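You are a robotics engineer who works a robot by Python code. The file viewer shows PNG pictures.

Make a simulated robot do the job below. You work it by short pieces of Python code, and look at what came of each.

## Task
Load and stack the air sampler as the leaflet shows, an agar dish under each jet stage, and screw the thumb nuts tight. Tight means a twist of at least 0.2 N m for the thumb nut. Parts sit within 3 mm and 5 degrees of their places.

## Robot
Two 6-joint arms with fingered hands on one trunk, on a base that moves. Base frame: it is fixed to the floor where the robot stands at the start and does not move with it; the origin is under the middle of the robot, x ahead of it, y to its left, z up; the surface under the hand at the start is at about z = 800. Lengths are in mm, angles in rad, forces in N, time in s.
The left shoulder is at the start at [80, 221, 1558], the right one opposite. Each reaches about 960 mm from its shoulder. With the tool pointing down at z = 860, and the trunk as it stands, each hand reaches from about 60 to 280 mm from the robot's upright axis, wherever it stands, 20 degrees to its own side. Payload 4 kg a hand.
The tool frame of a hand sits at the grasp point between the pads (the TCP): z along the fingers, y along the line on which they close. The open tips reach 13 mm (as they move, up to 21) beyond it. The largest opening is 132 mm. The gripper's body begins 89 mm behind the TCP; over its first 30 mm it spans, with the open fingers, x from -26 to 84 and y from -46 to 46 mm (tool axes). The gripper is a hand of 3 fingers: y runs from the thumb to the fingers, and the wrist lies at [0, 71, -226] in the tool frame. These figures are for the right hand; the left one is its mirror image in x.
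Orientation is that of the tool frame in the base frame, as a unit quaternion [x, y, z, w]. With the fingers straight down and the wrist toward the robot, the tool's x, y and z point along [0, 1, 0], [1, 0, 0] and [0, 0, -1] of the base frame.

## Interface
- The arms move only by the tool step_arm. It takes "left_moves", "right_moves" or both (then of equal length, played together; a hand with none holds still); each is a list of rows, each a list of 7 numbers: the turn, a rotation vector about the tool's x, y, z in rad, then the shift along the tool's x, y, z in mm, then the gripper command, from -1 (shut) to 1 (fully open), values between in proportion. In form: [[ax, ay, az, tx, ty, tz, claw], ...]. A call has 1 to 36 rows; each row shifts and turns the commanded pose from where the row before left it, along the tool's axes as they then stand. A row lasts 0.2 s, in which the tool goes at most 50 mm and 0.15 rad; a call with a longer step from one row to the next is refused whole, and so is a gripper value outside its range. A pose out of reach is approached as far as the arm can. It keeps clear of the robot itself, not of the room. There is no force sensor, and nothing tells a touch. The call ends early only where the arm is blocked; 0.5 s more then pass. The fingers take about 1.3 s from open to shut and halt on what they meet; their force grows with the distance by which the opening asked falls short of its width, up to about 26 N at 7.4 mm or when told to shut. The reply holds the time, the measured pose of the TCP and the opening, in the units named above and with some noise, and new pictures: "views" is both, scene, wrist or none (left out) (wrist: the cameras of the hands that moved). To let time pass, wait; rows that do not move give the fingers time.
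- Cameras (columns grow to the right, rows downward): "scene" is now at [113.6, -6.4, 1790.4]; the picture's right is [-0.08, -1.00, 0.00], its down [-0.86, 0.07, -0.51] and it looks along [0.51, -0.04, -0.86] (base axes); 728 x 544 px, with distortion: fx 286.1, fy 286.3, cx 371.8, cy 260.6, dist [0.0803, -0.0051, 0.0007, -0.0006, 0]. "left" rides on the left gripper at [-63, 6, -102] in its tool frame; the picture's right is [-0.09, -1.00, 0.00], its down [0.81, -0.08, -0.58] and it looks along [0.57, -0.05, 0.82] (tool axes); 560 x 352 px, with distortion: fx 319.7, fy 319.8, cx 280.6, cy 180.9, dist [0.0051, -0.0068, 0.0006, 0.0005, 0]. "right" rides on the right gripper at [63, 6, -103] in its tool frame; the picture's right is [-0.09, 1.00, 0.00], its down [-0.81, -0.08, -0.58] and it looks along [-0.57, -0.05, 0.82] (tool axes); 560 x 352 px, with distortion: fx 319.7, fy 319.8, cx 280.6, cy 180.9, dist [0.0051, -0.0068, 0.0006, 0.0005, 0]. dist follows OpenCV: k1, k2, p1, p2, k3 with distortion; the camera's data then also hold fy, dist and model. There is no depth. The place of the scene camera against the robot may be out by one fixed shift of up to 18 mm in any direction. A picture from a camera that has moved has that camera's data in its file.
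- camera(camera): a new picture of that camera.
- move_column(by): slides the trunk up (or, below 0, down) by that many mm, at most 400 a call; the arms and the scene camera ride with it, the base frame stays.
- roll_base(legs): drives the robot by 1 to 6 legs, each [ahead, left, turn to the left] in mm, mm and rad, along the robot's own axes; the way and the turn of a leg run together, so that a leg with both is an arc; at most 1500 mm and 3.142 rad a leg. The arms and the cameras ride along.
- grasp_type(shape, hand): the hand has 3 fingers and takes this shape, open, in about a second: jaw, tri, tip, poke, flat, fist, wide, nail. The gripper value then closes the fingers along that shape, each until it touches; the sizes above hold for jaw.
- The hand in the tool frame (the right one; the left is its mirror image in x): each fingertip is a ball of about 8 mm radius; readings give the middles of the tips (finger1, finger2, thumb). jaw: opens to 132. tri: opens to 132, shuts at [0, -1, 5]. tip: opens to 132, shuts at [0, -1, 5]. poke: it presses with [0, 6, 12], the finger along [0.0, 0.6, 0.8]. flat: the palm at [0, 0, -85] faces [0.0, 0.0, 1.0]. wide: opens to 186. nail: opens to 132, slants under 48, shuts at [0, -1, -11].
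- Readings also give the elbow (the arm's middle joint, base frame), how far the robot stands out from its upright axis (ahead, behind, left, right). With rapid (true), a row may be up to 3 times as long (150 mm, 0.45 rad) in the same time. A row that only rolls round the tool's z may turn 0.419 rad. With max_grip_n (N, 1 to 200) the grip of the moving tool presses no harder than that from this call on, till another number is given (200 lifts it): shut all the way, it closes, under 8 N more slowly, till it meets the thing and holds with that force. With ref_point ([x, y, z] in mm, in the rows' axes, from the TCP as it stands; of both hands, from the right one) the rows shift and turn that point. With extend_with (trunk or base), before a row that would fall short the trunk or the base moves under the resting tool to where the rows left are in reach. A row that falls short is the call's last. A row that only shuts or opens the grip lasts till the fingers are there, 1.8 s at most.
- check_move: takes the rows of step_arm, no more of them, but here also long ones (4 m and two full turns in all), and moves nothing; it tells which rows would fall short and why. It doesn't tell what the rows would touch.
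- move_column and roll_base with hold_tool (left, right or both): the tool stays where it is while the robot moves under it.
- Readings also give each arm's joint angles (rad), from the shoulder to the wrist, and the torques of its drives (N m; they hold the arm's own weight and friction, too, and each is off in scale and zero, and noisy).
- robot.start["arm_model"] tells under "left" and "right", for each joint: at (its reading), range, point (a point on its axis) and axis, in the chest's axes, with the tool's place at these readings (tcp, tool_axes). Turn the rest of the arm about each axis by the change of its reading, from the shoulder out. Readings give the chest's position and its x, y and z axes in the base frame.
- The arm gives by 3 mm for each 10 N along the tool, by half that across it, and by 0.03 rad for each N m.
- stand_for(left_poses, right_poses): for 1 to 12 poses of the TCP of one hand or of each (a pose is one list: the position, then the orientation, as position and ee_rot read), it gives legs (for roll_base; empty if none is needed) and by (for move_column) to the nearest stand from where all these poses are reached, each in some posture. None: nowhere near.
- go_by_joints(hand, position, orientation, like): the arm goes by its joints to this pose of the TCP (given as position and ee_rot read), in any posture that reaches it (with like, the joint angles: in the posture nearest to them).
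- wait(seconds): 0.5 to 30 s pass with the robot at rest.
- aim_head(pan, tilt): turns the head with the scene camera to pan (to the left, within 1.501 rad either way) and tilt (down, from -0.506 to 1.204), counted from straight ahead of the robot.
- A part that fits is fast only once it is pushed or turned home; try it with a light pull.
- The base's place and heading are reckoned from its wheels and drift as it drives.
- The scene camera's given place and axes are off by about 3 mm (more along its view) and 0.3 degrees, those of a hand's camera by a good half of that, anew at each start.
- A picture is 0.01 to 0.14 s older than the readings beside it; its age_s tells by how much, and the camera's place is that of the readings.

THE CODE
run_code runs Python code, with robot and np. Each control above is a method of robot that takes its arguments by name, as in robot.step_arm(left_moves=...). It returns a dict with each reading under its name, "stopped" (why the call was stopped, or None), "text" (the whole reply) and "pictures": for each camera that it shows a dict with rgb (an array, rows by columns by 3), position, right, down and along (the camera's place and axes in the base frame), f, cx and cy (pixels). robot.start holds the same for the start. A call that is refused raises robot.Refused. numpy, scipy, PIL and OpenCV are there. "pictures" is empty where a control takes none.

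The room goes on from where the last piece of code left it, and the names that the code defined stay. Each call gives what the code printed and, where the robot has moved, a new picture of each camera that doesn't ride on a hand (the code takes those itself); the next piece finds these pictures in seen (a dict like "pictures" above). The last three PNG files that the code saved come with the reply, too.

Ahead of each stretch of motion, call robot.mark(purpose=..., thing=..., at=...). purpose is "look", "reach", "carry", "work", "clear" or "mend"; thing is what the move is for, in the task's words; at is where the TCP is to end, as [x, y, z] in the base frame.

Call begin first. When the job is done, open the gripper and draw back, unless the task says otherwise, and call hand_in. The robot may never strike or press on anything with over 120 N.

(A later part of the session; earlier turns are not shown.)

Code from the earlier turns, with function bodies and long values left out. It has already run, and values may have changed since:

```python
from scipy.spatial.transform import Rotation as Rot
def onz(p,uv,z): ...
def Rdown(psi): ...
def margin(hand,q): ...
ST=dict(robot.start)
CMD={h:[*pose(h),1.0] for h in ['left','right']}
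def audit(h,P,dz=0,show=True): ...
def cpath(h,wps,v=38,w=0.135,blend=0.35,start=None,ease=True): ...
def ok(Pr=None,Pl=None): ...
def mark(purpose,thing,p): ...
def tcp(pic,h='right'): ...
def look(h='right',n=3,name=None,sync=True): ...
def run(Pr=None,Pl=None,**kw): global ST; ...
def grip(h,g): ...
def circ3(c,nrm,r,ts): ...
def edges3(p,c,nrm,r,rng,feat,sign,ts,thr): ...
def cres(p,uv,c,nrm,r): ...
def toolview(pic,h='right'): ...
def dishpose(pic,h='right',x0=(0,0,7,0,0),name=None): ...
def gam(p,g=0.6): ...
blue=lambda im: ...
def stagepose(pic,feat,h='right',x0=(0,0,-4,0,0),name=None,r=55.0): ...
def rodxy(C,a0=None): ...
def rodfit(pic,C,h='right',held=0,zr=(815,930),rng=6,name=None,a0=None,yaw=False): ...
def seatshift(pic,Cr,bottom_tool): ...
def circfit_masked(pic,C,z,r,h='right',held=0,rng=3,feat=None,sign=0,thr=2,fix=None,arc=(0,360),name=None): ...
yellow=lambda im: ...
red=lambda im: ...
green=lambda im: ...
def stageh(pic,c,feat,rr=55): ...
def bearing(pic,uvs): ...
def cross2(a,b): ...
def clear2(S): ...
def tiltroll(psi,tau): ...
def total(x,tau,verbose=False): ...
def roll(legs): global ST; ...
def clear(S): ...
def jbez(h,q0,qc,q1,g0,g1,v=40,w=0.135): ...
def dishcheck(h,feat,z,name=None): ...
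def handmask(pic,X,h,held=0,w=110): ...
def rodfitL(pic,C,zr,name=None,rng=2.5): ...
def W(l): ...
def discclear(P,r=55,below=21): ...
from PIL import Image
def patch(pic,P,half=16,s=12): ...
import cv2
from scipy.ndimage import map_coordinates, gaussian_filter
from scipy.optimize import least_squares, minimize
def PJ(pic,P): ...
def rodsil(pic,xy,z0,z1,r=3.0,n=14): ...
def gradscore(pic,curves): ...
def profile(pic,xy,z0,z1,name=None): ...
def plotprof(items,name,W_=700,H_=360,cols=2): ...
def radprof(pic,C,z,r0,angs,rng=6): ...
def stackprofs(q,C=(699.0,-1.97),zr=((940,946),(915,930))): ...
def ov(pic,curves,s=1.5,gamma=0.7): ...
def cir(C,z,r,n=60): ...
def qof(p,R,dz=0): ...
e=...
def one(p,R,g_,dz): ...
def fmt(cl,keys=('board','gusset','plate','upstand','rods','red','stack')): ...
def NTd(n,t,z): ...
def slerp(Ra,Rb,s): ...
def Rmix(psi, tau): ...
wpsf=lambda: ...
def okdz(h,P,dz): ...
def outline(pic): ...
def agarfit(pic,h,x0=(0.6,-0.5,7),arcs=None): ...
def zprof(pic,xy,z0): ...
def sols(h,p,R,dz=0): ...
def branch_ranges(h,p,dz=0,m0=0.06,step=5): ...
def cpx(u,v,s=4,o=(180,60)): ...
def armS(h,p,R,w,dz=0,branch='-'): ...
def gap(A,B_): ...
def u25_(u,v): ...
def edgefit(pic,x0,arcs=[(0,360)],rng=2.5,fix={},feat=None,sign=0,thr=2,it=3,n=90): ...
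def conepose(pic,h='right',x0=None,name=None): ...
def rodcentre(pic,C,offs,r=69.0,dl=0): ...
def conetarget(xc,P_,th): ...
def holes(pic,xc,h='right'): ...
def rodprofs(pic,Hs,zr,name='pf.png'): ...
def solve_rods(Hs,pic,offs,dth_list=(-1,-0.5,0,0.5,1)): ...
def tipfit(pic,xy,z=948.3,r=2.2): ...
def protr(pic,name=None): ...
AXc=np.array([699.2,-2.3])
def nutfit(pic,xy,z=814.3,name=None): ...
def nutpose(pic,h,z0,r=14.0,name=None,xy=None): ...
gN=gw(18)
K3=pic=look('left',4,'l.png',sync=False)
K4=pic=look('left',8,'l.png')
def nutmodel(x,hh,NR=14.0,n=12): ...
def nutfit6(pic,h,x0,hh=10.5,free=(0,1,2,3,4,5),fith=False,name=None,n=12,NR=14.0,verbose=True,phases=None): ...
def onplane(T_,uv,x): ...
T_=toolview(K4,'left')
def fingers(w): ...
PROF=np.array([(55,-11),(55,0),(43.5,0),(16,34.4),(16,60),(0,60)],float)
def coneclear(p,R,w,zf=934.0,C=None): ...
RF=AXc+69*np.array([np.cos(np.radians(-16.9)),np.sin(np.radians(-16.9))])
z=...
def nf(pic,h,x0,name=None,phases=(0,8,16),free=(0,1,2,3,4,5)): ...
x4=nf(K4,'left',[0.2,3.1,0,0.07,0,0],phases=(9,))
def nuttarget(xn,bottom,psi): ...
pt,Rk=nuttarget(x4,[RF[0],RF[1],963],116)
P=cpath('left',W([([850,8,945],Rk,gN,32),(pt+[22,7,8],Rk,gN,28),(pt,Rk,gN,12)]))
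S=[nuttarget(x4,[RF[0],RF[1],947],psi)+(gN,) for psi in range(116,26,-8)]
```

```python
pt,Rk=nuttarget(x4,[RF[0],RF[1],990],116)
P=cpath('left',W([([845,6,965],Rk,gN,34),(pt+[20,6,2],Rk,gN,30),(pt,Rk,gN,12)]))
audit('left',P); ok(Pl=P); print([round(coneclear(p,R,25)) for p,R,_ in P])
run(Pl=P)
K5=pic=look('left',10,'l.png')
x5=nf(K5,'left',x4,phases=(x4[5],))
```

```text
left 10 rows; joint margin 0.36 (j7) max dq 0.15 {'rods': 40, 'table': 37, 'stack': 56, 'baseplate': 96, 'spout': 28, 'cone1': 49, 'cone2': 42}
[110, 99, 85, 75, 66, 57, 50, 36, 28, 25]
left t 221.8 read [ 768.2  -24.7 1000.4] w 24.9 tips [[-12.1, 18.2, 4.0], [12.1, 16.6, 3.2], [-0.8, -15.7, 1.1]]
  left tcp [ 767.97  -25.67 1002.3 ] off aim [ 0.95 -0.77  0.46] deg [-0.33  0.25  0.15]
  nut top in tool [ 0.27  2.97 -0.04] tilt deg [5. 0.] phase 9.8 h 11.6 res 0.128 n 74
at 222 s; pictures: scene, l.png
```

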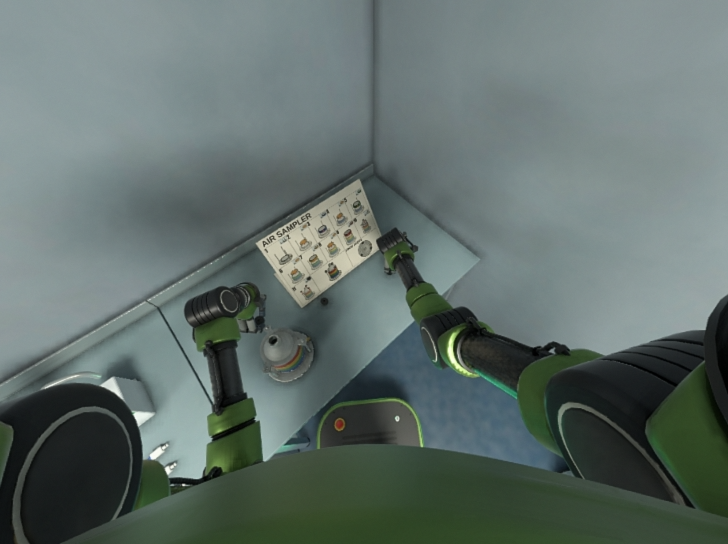

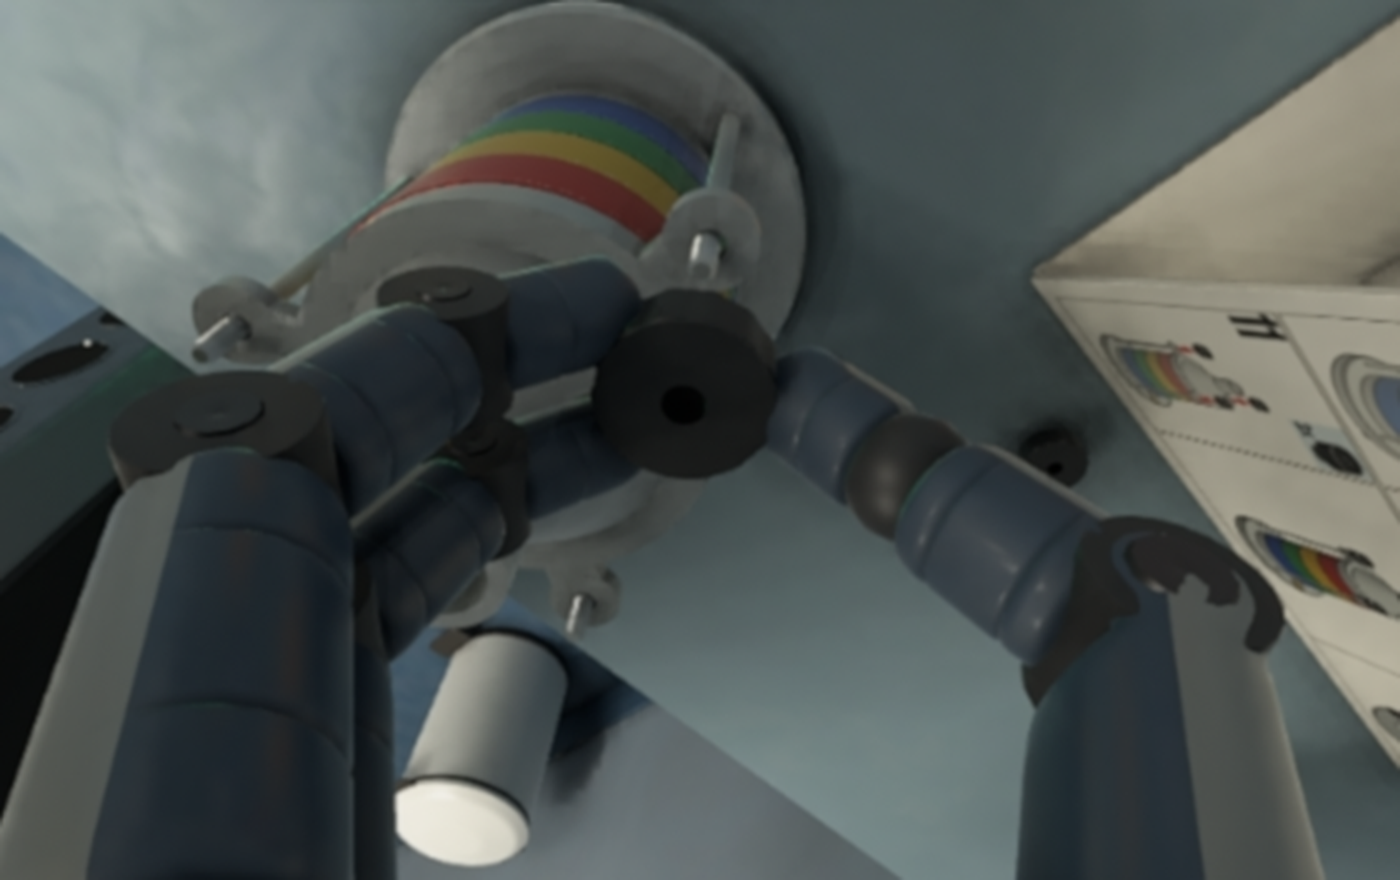

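```python
ZF=934.0; ZT=948.3
def rodpos(a,C=AXc): return np.array(C[:2])+69*np.array([np.cos(np.radians(a)),np.sin(np.radians(a))])
ANG={'F':-16.9,'L':103.1,'R':223.1}
cur=[(cir(AXc,922.7,55,120),(255,255,255)),(cir(AXc,ZF,55,120),(0,255,255)),(cir(AXc,813,80,120),(0,255,0)),(cir(AXc,800.3,80,120),(0,128,0))]
for a in ANG.values():
    xy=rodpos(a); cur+=[(cir(xy,ZF,11),(255,0,255)),(cir(xy,ZF-7,11),(128,0,255)),(cir(xy,ZT,2.2),(255,0,0))]+[(c_,(255,255,0)) for c_ in rodsil(K5,xy,815,947)]
im=ov(K5,cur,8,0.7); Image.fromarray(im[0:1100,1500:2750]).save('a.png'); Image.fromarray(np.hstack([im[780:1280,500:1100],im[1650:2150,1550:2150]])).save('b.png')
```

```text
at 222 s; pictures: a.png, b.png
```

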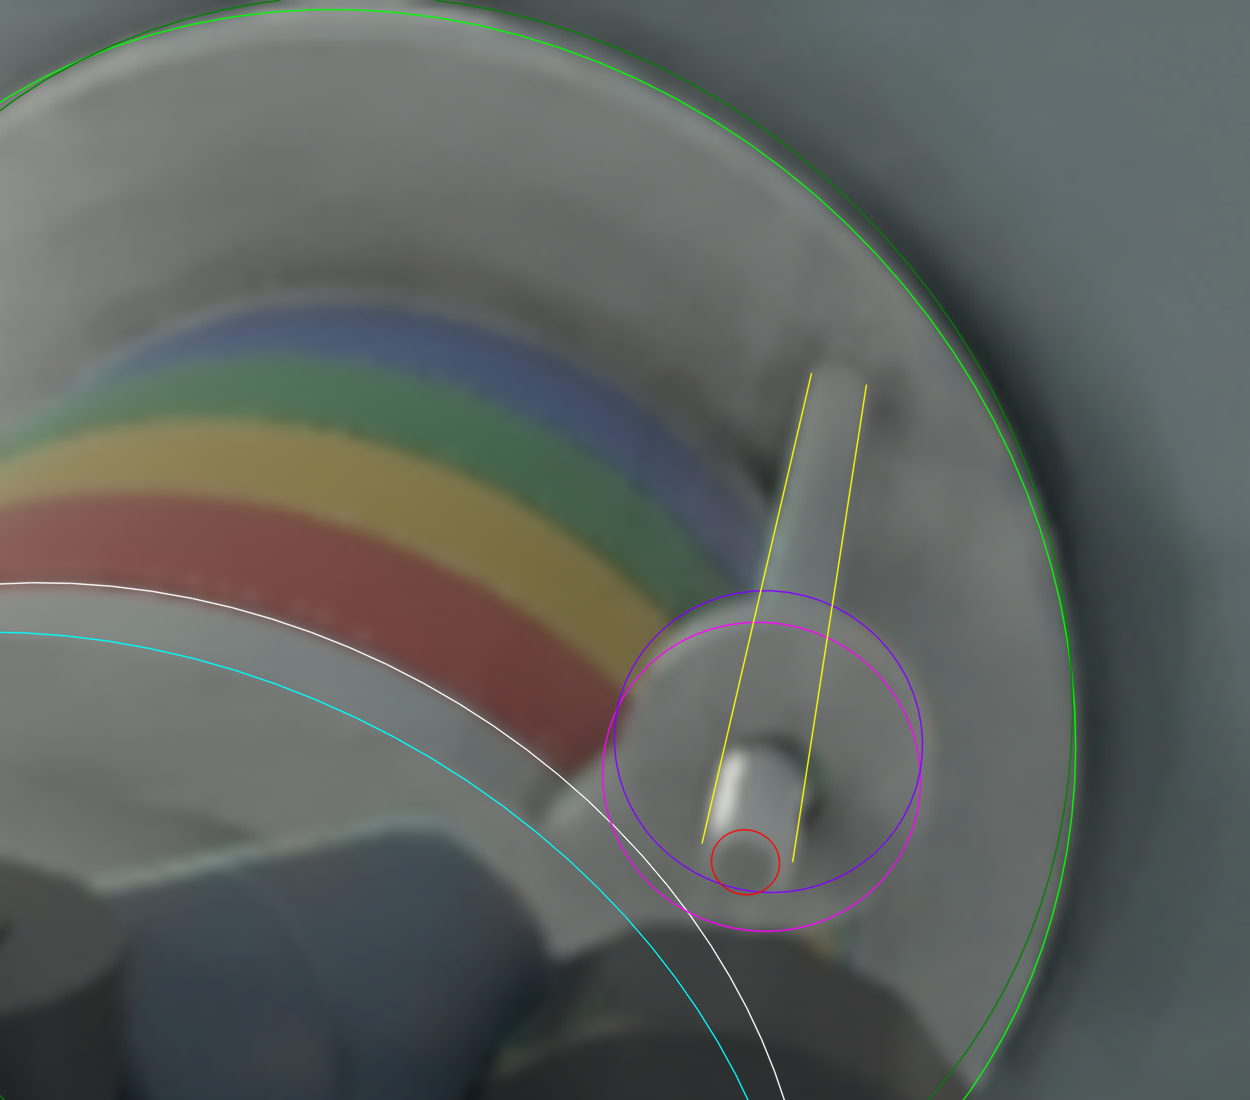

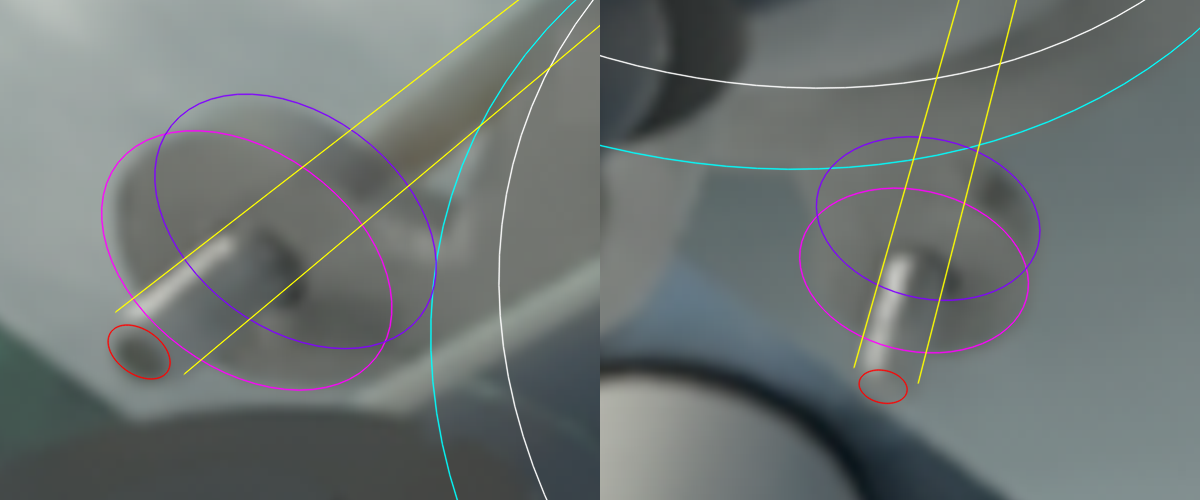

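```python
def arcpts(C,z,r,a0,a1,n):
    a=np.radians(np.linspace(a0,a1,n)); return [(np.array([C[0]+r*np.cos(t),C[1]+r*np.sin(t),z]),np.array([-np.sin(t),np.cos(t),0]),np.array([np.cos(t),np.sin(t),0])) for t in a]
def handmask(pic,h,w,xn=None,grow=3):
    T_=toolview(pic,h); m=np.zeros(pic['rgb'].shape[:2],np.uint8); S=fingers(w)
    if xn is not None:
        S=np.r_[S,[[xn[0]+9*np.cos(a),xn[1]+9*np.sin(a),xn[2]+z,6] for a in np.linspace(0,6.3,14) for z in (2,9)]]
    U=PJ(T_,S[:,:3]); dep=(S[:,:3]-np.array(T_['position']))@np.array(T_['along'])
    for u,d,s in zip(U,dep,S):
        if d>15: cv2.circle(m,(int(u[0]),int(u[1])),int(s[3]*330/d+grow),1,-1)
    return m>0
def findedges(pic,F,mask,rng,Tf=lambda P:P,ref=None):
    im=pic['rgb'].astype(float); im=np.sqrt(im+5)*12; out=[]
    U=PJ(pic,Tf(np.array([f[0] for f in F]))); U2=PJ(pic,Tf(np.array([f[0]+0.3*f[1] for f in F]))); U3=PJ(pic,Tf(np.array([f[0]+0.3*f[2] for f in F])))
    for i,(u,u2,u3) in enumerate(zip(U,U2,U3)):
        if not(4<u[0]<555 and 3<u[1]<348) or mask[int(u[1]),int(u[0])]: continue
        t=(u2-u)/np.linalg.norm(u2-u); nn=np.array([t[1],-t[0]]); nn*=np.sign(nn@(u3-u)); s=np.arange(-rng,rng+.01,0.1)
        f=lambda o: np.stack([np.mean([map_coordinates(im[...,k],[u[1]+(s+o)*nn[1]+w*t[1],u[0]+(s+o)*nn[0]+w*t[0]],order=1,mode='nearest') for w in (-1,0,1)],0) for k in range(3)],1)
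        G=f(0.7)-f(-0.7)
        gr=np.linalg.norm(G,axis=1) if ref is None else G@ref[i]
        j=gr.argmax()
        if gr[j]<2.5 or j in (0,len(s)-1): continue
        m=(gr>0.7*gr[j])&(np.abs(s-s[j])<1.2); sj=(s[m]*(gr[m]-0.7*gr[j])).sum()/(gr[m]-0.7*gr[j]).sum()
        out.append((i,u+sj*nn,nn,G[j]/np.linalg.norm(G[j]),sj,nn@(u3-u)/0.3))
    return out
def calib(pic,F,mask,rng=2.0):
    F2=[];ref=[]
    for i,u,nn,g_,sj,sc in findedges(pic,F,mask,rng):
        F2.append((F[i][0]+F[i][2]*sj/sc,F[i][1],F[i][2])); ref.append(g_)
    return F2,ref
def track(pic,model,mask,P0,name=None,y0=None):
    F,ref=model; y=np.zeros(6) if y0 is None else np.r_[y0,0,0,0]; P0=np.array(P0,float)
    for rng in (6,3,1.5):
        Tf=lambda P,y=y: (P-P0)@Rot.from_rotvec(np.radians(y[3:])).as_matrix().T+P0+y[:3]
        E=findedges(pic,F,mask,rng,Tf,ref); Pp=np.array([F[e[0]][0] for e in E]); Uo=np.array([e[1] for e in E]); Nn=np.array([e[2] for e in E])
        def res(y): return np.r_[((PJ(pic,(Pp-P0)@Rot.from_rotvec(np.radians(y[3:])).as_matrix().T+P0+y[:3])-Uo)*Nn).sum(1)/0.5,y[:3]/np.array([4,4,1.2]),y[3:]/0.35]
        r=least_squares(res,y,loss='soft_l1',f_scale=1.0); y=r.x
    print('  track',np.round(y,2),'n',len(E),'res px',round(float(np.median(np.abs(r.fun[:-6]))*0.5),2),'->',np.round(P0+y[:3],2))
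    if name:
        im2=ov(pic,[],3,0.7); im2[np.kron(mask,np.ones((3,3)))>0]//=2
        for e,r_ in zip(E,r.fun): cv2.circle(im2,tuple(np.round((e[1]+0.5)*3-0.5).astype(int)),2,(0,255,0) if abs(r_)<1 else (255,0,0),-1)
        Image.fromarray(im2).save(name)
    return P0+y[:3]
FF=arcpts(AXc,922.7,55,3,75,40)+arcpts(AXc,899,55,0,65,25)+arcpts(AXc,874.8,55,-3,55,15)+arcpts(AXc,812,80,-62,80,45)+arcpts(rodpos(-16.9),928,11,30,100,14)+arcpts(rodpos(103.1),930,11,50,100,8)+arcpts(rodpos(103.1),934,10.8,110,170,8)+arcpts(rodpos(223.1),934,11,230,300,8)+arcpts(AXc,934,55,245,285,14)
MODF=calib(K5,FF,handmask(K5,'left',25,x5)); print(len(FF),len(MODF[0]))
TIPF=np.array([764.9,-22.5,ZT])
track(K5,MODF,handmask(K5,'left',25,x5),TIPF)
xn=(x4+x5)/2
pt,Rk=nuttarget(xn,TIPF+[0,0,3.5],116)
P=cpath('left',W([(pt+[0,0,14],Rk,gN,14),(pt,Rk,gN,8)]))
run(Pl=P)
K6=pic=look('left',10)
x6=nf(K6,'left',xn,phases=(xn[5],))
tip=track(K6,MODF,handmask(K6,'left',25,x6),TIPF,'l.png')
def nutbottom(pic,h,xn):
    p,R=tcp(pic,h); Rm=Rot.from_rotvec([xn[3],xn[4],0]).as_matrix(); return p+R@(xn[:3]+12*Rm[:,2]),R@Rm[:,2]
b,ax_=nutbottom(K6,'left',(xn+x6)/2); print('bottom',b,'tip - bottom',tip-b,'axis deg',np.degrees(ax_[:2]))
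```

```text
177 151
  track [-0.    0.   -0.    0.   -0.    0.01] n 150 res px 0.01 -> [764.9 -22.5 948.3]
left t 223.4 read [768.  -26.5 962.3] w 24.7 tips [[-12.1, 18.2, 4.0], [12.1, 16.6, 3.2], [-0.3, -16.5, 1.6]]
  left tcp [766.28 -24.84 963.52] off aim [-0.29  0.2  -0.05] deg [-0.16 -0.22  0.19]
  nut top in tool [ 0.07  2.39 -0.21] tilt deg [3.2 0.4] phase 9.8 h 11.6 res 0.158 n 76
  track [-0.36  0.72 -1.03  0.12 -0.02  0.07] n 134 res px 0.12 -> [764.54 -21.78 947.27]
bottom [764.83 -22.44 951.82] tip - bottom [-0.29  0.66 -4.56] axis deg [-0.29  0.41]
at 223 s; pictures: scene, l.png
```

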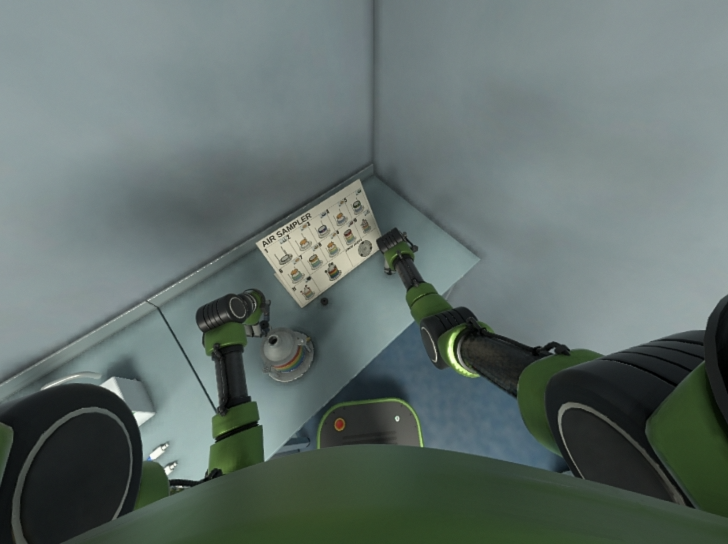

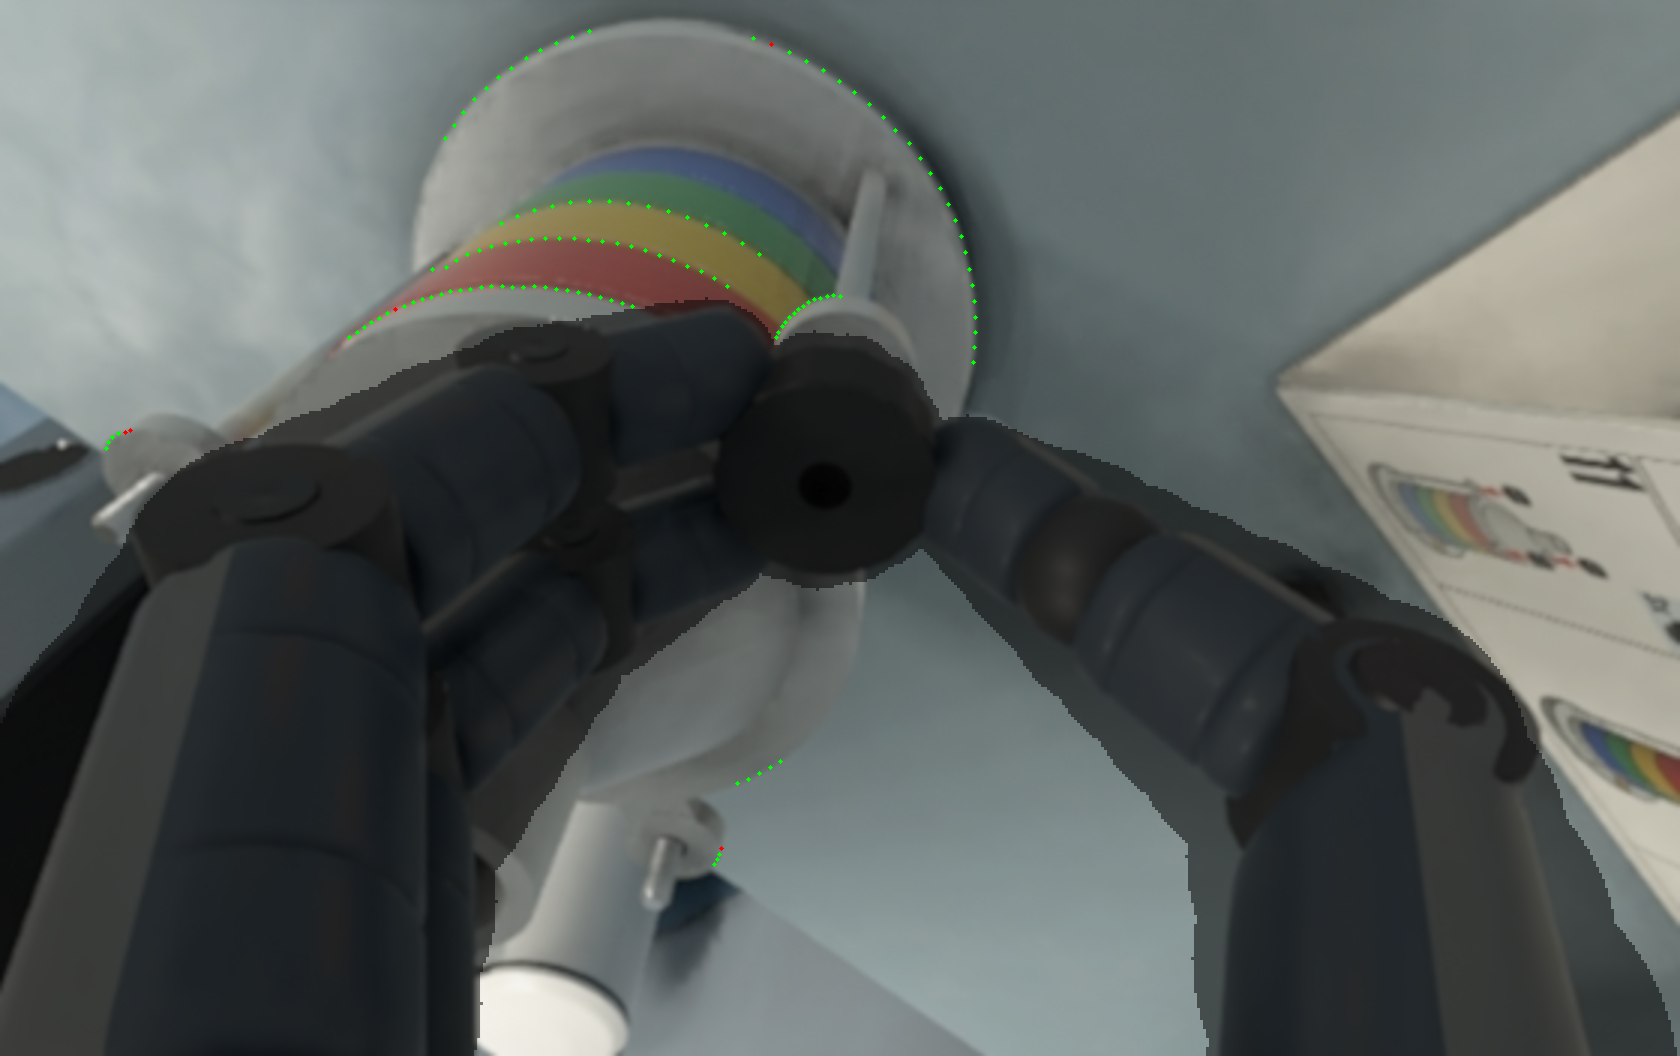

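```python
xn=x6.copy(); xn[3:5]=np.radians([3.7,0.2])
p,R=tcp(K6,'left'); b,_=nutbottom(K6,'left',xn); print(tip-b)
pt,Rk=nuttarget(xn,tip,116)
P=[(pt+[0,0,3],Rk,gN),(pt+[0,0,1],Rk,gN),(pt+[0,0,-1],Rk,gN),(pt+[0,0,-2.5],Rk,gN),(pt+[0,0,-4],Rk,gN)]
tq0=np.array(ST['left_joint torques'])
run(Pl=P)
print(tq0,ST['left_joint torques'])
K7=pic=look('left',10,sync=False)
x7=nf(K7,'left',xn,phases=(xn[5],))
tip=track(K7,MODF,handmask(K7,'left',25,x7),TIPF,'l.png')
b,ax_=nutbottom(K7,'left',x7); print('bottom',b,'tip - bottom',tip-b,'axis deg',np.degrees(ax_[:2]))
```

```text
[-0.55  0.83 -4.65]
left t 224.8 read [766.3 -24.4 955.6] w 24.5 tips [[-12.1, 18.2, 4.0], [12.1, 16.6, 3.2], [-0.3, -16.5, 1.6]]
[ 1.54  6.96  1.85  9.37 -0.3   0.53  0.27] [0.78, 6.9, 2.08, 8.57, -0.76, 0.63, 0.17]
  left tcp [765.64 -24.81 954.59] off aim [-0.   -0.92 -0.31] deg [0.1  0.24 0.1 ]
  nut top in tool [-0.34  2.22 -1.07] tilt deg [2.  0.5] phase 8.7 h 11.6 res 0.162 n 58
  track [ 0.35 -0.45 -0.79  0.03  0.05 -0.08] n 122 res px 0.11 -> [765.25 -22.95 947.51]
bottom [764.75 -22.41 943.82] tip - bottom [ 0.51 -0.53  3.69] axis deg [-1.24  1.51]
at 225 s; pictures: scene, l.png
```

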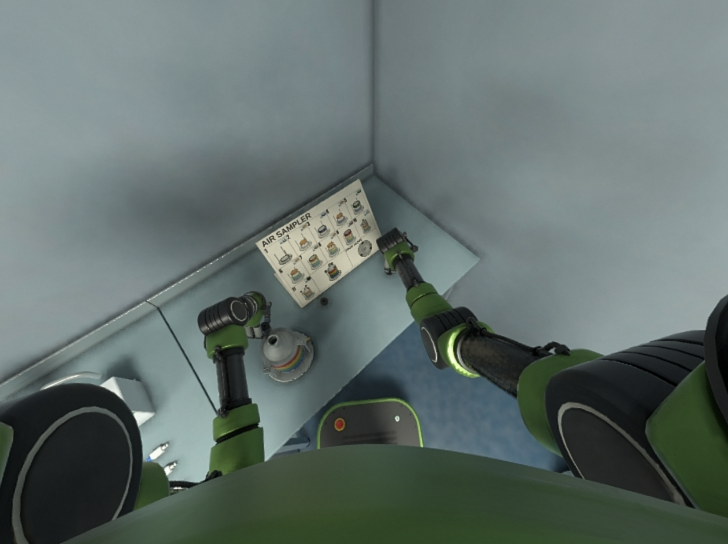

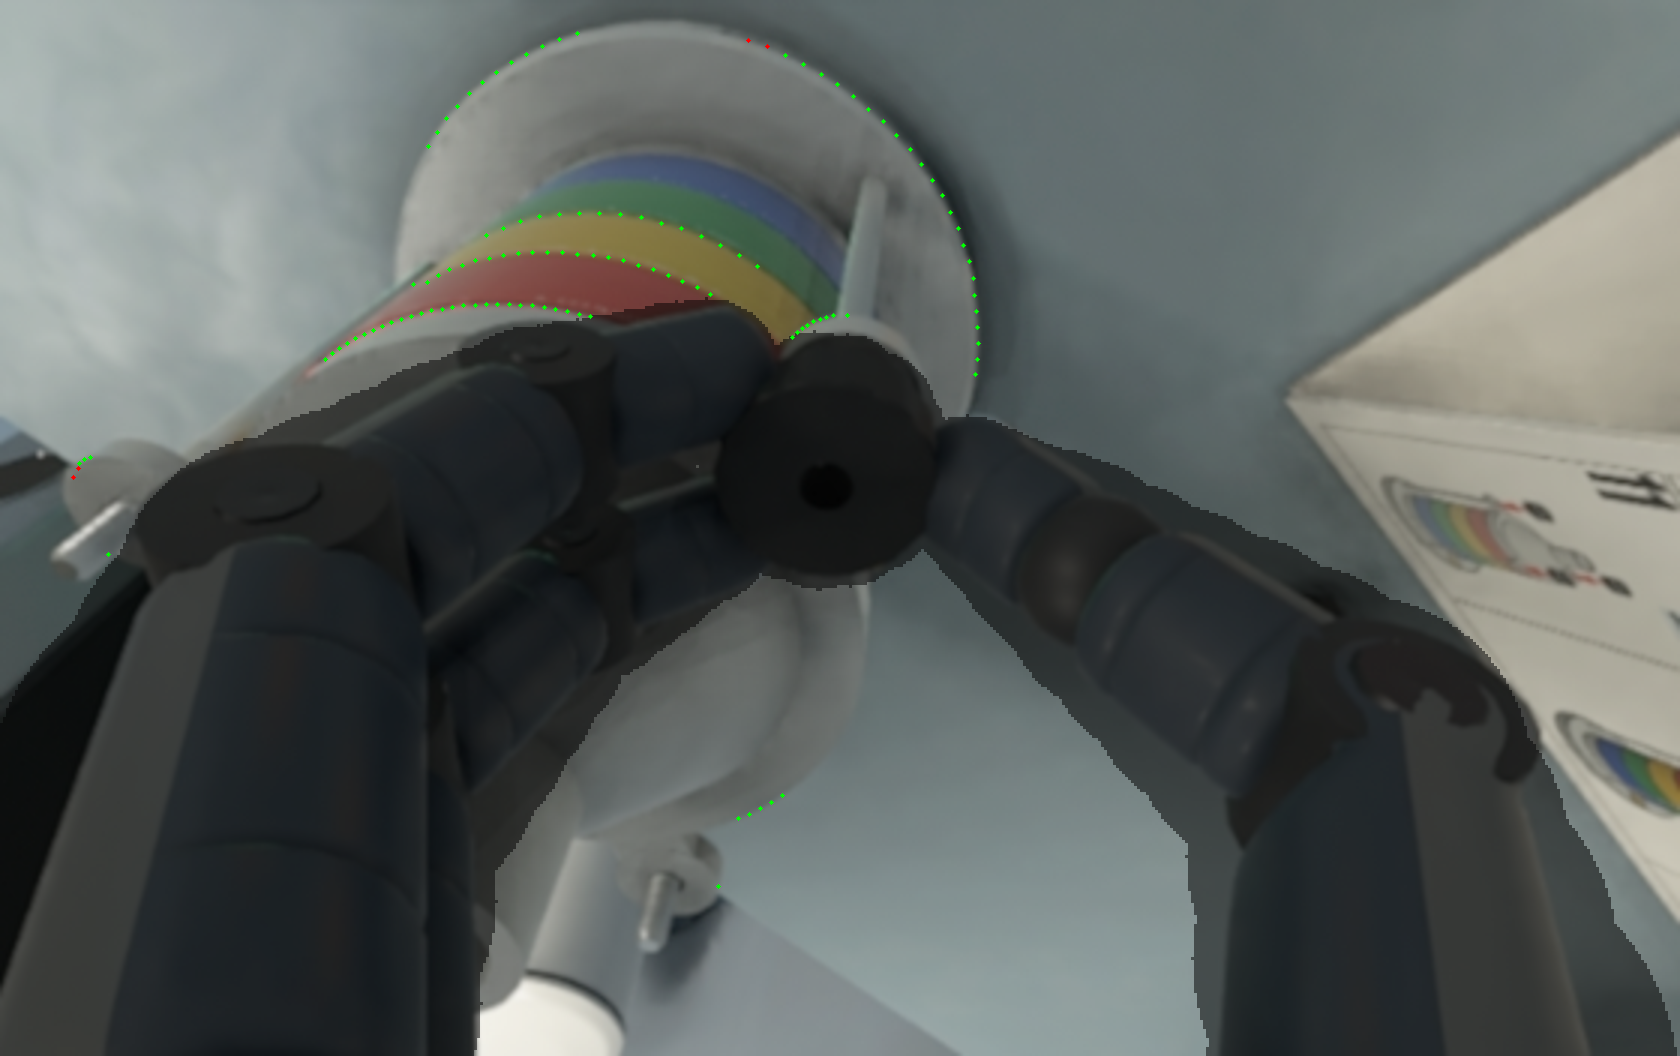

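```python
def holepx(pic):
    im=gaussian_filter(pic['rgb'].astype(float).mean(2),0.7); sub=im[145:180,258:300]
    lo=sub.min(); hi=np.median(sub); w=np.clip((lo+hi)/2+0.25*(hi-lo)-sub,0,0.5*(hi-lo)); 
    from scipy.ndimage import label
    L_,n_=label(w>0); k=L_[np.unravel_index(sub.argmin(),sub.shape)]; w=w*(L_==k)
    yy,xx=np.mgrid[145:180,258:300]; return np.round([(w*xx).sum()/w.sum(),(w*yy).sum()/w.sum()],2)
print([holepx(q) for q in (K5,K6,K7)])
p0=CMD['left'][0]
P=[(p0+[0.1,-0.1,-dz],Rk,gN) for dz in (1.5,3,4.2,5)]
tq0=np.array(ST['left_joint torques'])
run(Pl=P)
print(tq0,ST['left_joint torques'])
K8=pic=look('left',10,sync=False)
x8=nf(K8,'left',xn,phases=(xn[5],)); print(holepx(K8))
tip=track(K8,MODF,handmask(K8,'left',25,x8),TIPF,'l.png')
b,ax_=nutbottom(K8,'left',x8); print('bottom',b,'tip - bottom',tip-b,'axis deg',np.degrees(ax_[:2]),'tcp over tip',tcp(K8,'left')[0][2]-tip[2])
```

```text
[array([272.7 , 161.51]), array([274.29, 161.6 ]), array([274.9, 162. ])]
left t 225.8 read [765.9 -25.  950.5] w 24.4 tips [[-11.9, 17.3, 3.4], [12.1, 16.6, 3.2], [0.8, -17.0, 2.3]]
[ 0.78  6.9   2.08  8.57 -0.76  0.63  0.17] [1.41, 6.32, 1.93, 8.11, -0.88, 0.7, -0.07]
  left tcp [765.95 -23.96 952.41] off aim [0.21 0.02 2.52] deg [0.11 0.36 0.18]
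  nut top in tool [-0.13  2.27 -1.35] tilt deg [ 3.  -0.7] phase 8.4 h 11.6 res 0.182 n 62
[274.79 162.79]
  track [1.   0.96 0.07 0.08 0.19 0.23] n 118 res px 0.12 -> [765.9  -21.54 948.37]
bottom [765.13 -21.72 941.93] tip - bottom [0.76 0.18 6.44] axis deg [0.11 1.13] tcp over tip 4.045772749857861
at 226 s; pictures: scene, l.png
```

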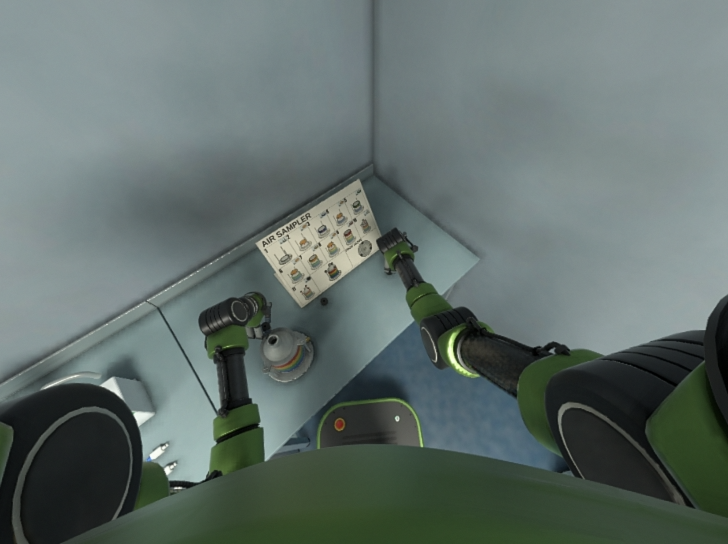

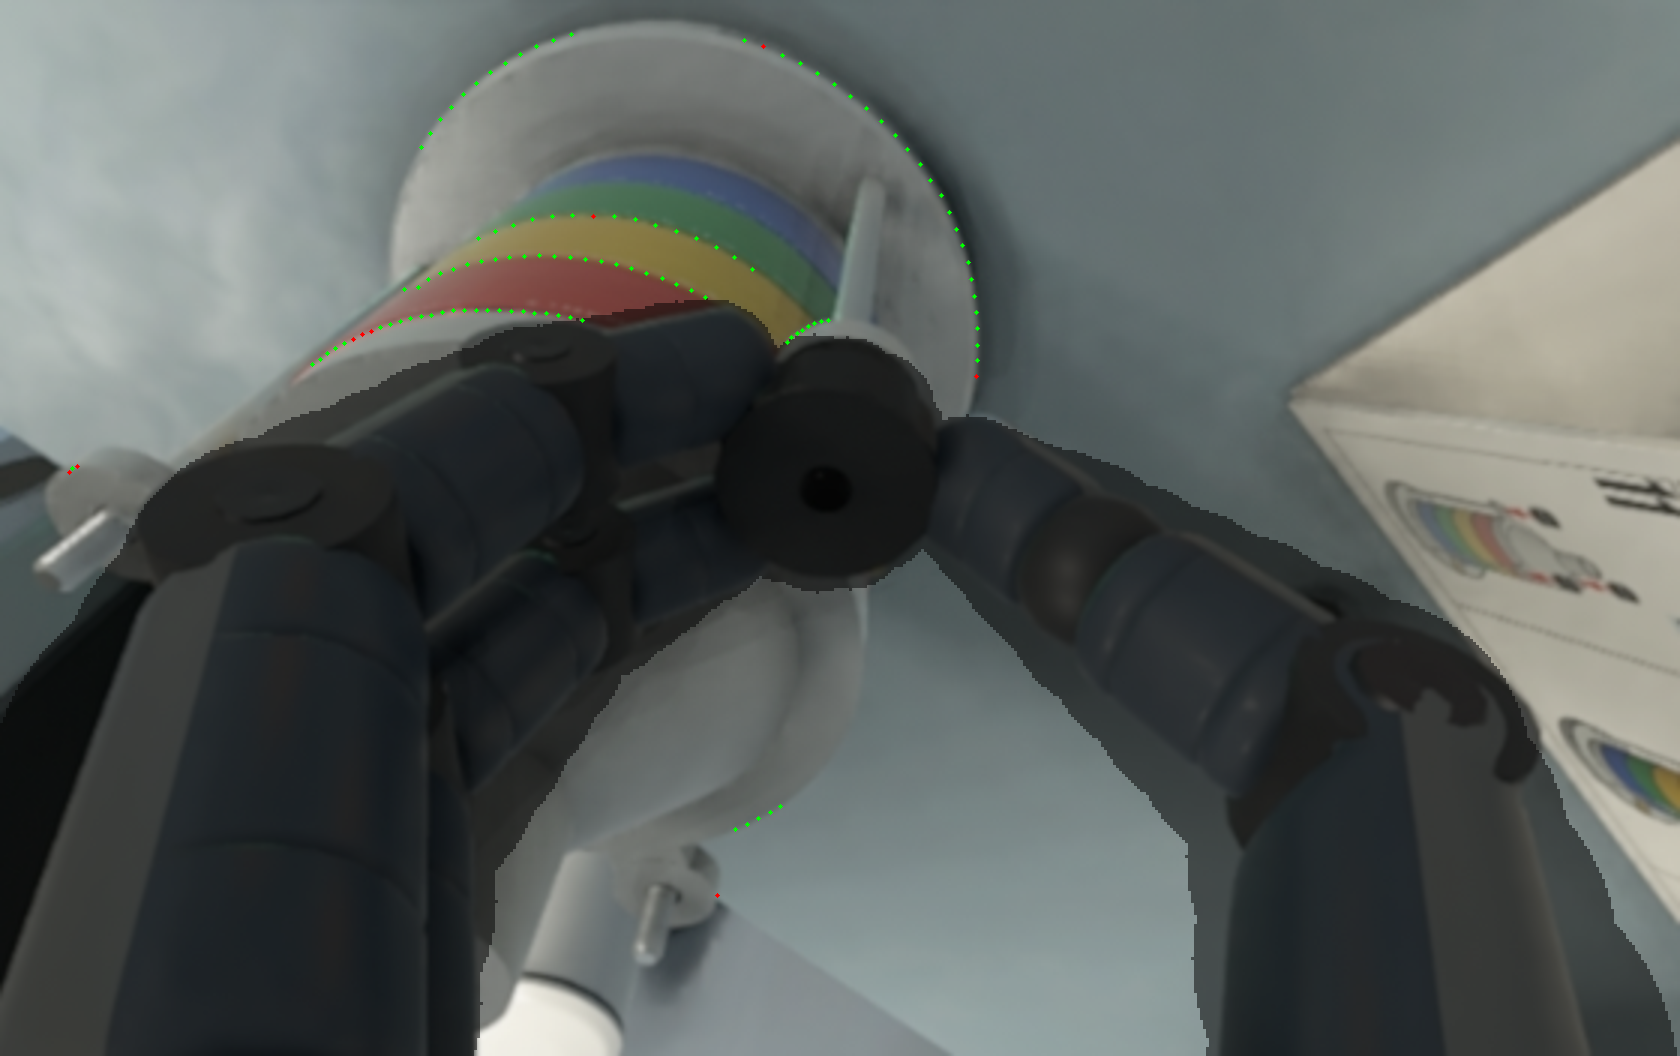

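```python
pc,Rc_,_=CMD['left']; xa=np.array([0.0,2.25,-1.2,np.radians(3.7),np.radians(0.2),8.4])
Rm=Rot.from_rotvec([xa[3],xa[4],0]).as_matrix(); bc=pc+Rc_@(xa[:3]+12*Rm[:,2]); print(bc)
def ease(n): 
    s=np.linspace(0,1,n+1)[1:]; w=np.ones(n); w[0]=w[-1]=0.55; return np.cumsum(w)/w.sum()
S=[nuttarget(xa,bc+[0,0,-0.4*s],116-86*s)+(gN,) for s in ease(12)]
mark('work','thumb nut',S[-1][0])
ok(Pl=S); run(Pl=S)
print(ST['left_joint torques'],ST['left_joint angles'])
K9=pic=look('left',10,'l.png',sync=False)
x9=nf(K9,'left',x8,phases=(x8[5],)); print(holepx(K9))
```

```text
[764.79 -22.04 939.24]
left t 228.7 read [763.4 -20.8 951.2] w 25.2 tips [[-12.3, 17.4, 4.6], [12.1, 16.6, 3.2], [0.2, -16.5, 0.4]]
[-0.56, 11.96, 2.43, 7.87, 0.04, 0.92, -0.19] [0.342, -0.096, 0.0, 1.735, 0.588, -1.906, 1.21]
  left tcp [763.26 -21.13 949.89] off aim [0.35 2.   0.39] deg [0.32 0.14 0.13]
  nut top in tool [-1.09  2.7  -3.72] tilt deg [ 3.7 -3. ] phase 6.0 h 11.6 res 0.209 n 55
[273.72 163.76]
at 229 s; pictures: scene, l.png
```

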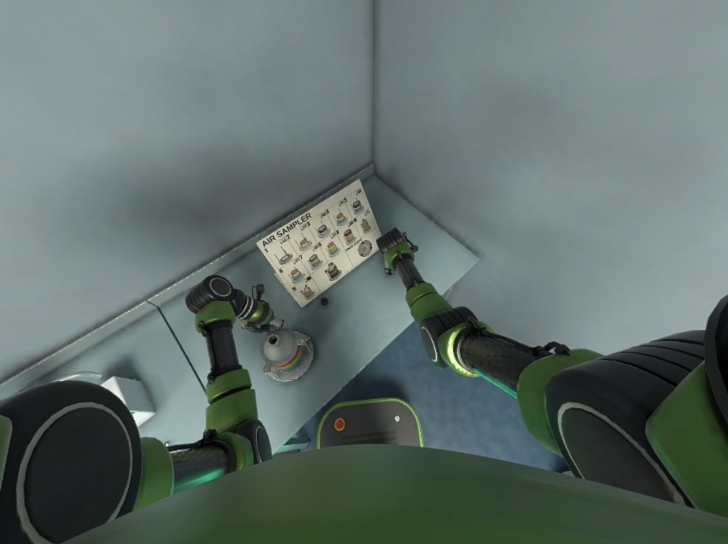

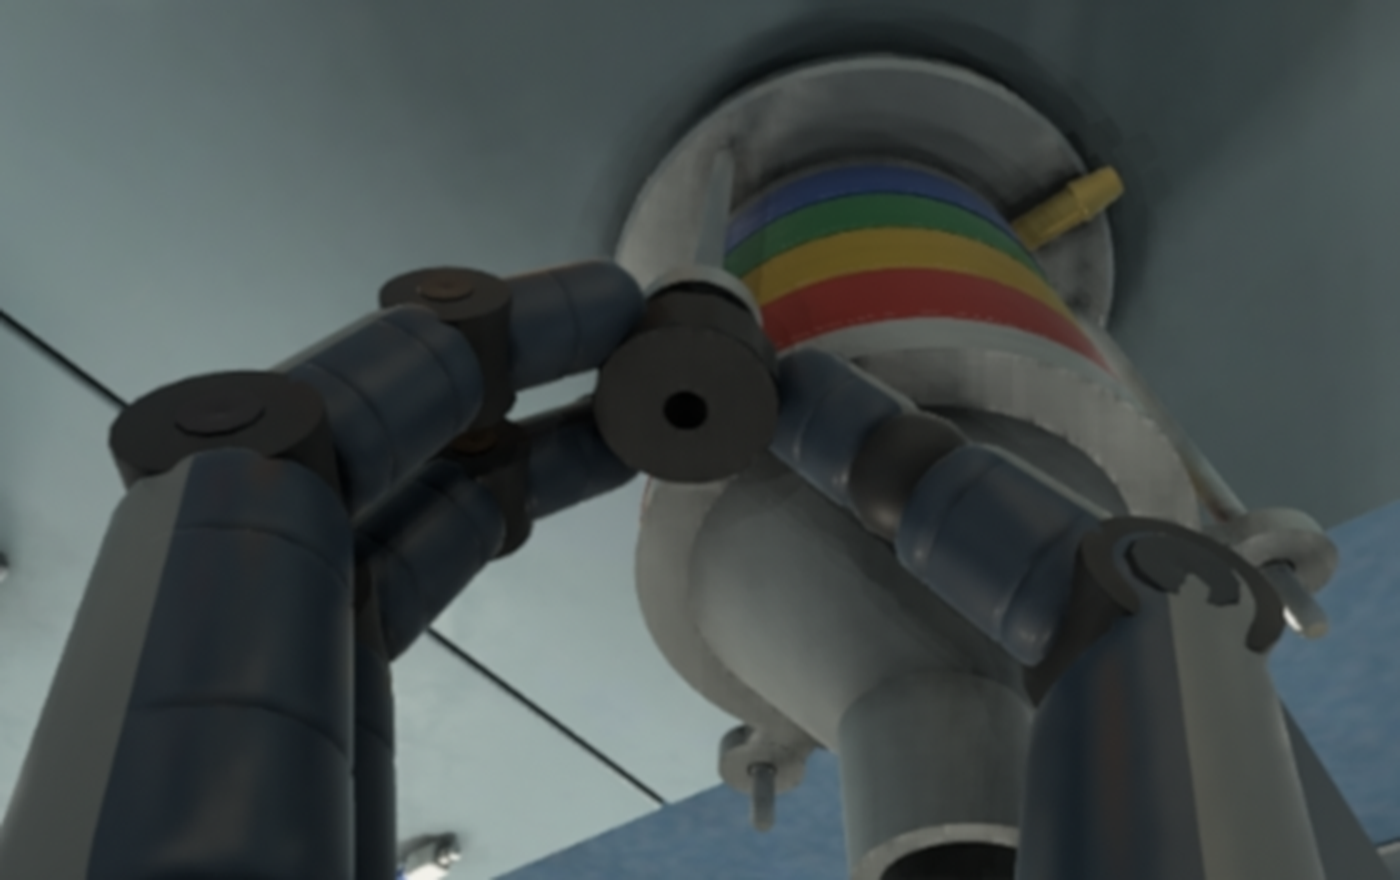

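```python
def nuttopz(pic,xy,px=None):
    u=holepx(pic) if px is None else px; cam=np.array(pic['position']); d=np.ravel(onz(pic,u,cam[2]-100))-cam
    s=((np.array(xy[:2])-cam[:2])@d[:2])/(d[:2]@d[:2]); P_=cam+s*d
    return P_[2], np.cross(d[:2]/np.linalg.norm(d[:2]),P_[:2]-np.array(xy[:2]))
for q in (K7,K8):
    tip=track(q,MODF,handmask(q,'left',25,x8),TIPF); z,e=nuttopz(q,tip); print('top over tip',round(z-tip[2],2),'side',round(e,2))
FG=arcpts(AXc,922.7,55,-95,-35,40)+arcpts(AXc,899,55,-90,-30,25)+arcpts(AXc,874.8,55,-85,-30,15)+arcpts(AXc,812,80,-95,20,45)+arcpts(AXc,934,55,35,85,20)+arcpts(rodpos(103.1),934,11,50,140,10)+arcpts(rodpos(223.1),930,11,215,290,10)+arcpts(rodpos(-16.9),927,11,-110,-10,14)
m9=handmask(K9,'left',25,x9)
# nominal model first (no per-point calibration), to find the rod in this picture
E=findedges(K9,FG,m9,4); MOD0=([FG[e[0]] for e in E],[e[3] for e in E])
tip9=track(K9,MOD0,m9,TIPF,'l.png'); z,e=nuttopz(K9,tip9); print('top over tip',round(z-tip9[2],2),'side',round(e,2))
```

```text
track [ 0.36 -0.46 -0.79  0.03  0.06 -0.09] n 123 res px 0.11 -> [765.26 -22.96 947.51]
Traceback (most recent call last):
  File "code179", line 6, in <module>
    tip=track(q,MODF,handmask(q,'left',25,x8),TIPF); z,e=nuttopz(q,tip); print('top over tip',round(z-tip[2],2),'side',round(e,2))
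                                                                                                                       ~~~~~^^^^^
TypeError: type numpy.ndarray doesn't define __round__ method
at 229 s; pictures: none, as the robot has not moved
```

```python
def nuttopz(pic,xy,px=None):
    u=holepx(pic) if px is None else px; cam=np.array(pic['position']); d=np.ravel(onz(pic,u,cam[2]-100))-cam
    s=((np.array(xy[:2])-cam[:2])@d[:2])/(d[:2]@d[:2]); P_=cam+s*d; e=P_[:2]-np.array(xy[:2]); dn=d[:2]/np.linalg.norm(d[:2])
    return float(P_[2]), float(dn[0]*e[1]-dn[1]*e[0])
for q in (K7,K8):
    tip=track(q,MODF,handmask(q,'left',25,x8),TIPF); z,e=nuttopz(q,tip); print('top over tip',round(z-tip[2],2),'side',round(e,2))
FG=arcpts(AXc,922.7,55,-95,-35,40)+arcpts(AXc,899,55,-90,-30,25)+arcpts(AXc,874.8,55,-85,-30,15)+arcpts(AXc,812,80,-95,20,45)+arcpts(AXc,934,55,35,85,20)+arcpts(rodpos(103.1),934,11,50,140,10)+arcpts(rodpos(223.1),930,11,215,290,10)+arcpts(rodpos(-16.9),927,11,-110,-10,14)
m9=handmask(K9,'left',25,x9)
E=findedges(K9,FG,m9,4); MOD0=([FG[e[0]] for e in E],[e[3] for e in E])
tip9=track(K9,MOD0,m9,TIPF,'l.png'); z,e=nuttopz(K9,tip9); print('top over tip',round(z-tip9[2],2),'side',round(e,2))
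```

```text
track [ 0.36 -0.46 -0.79  0.03  0.06 -0.09] n 123 res px 0.11 -> [765.26 -22.96 947.51]
top over tip 8.62 side -0.29
  track [1.   0.96 0.07 0.08 0.19 0.23] n 118 res px 0.12 -> [765.9  -21.54 948.37]
top over tip 6.99 side 0.11
  track [ 0.97  1.34 -1.15  0.09  0.09  0.29] n 156 res px 0.21 -> [765.87 -21.16 947.15]
top over tip 6.94 side -0.17
at 229 s; pictures: l.png
```

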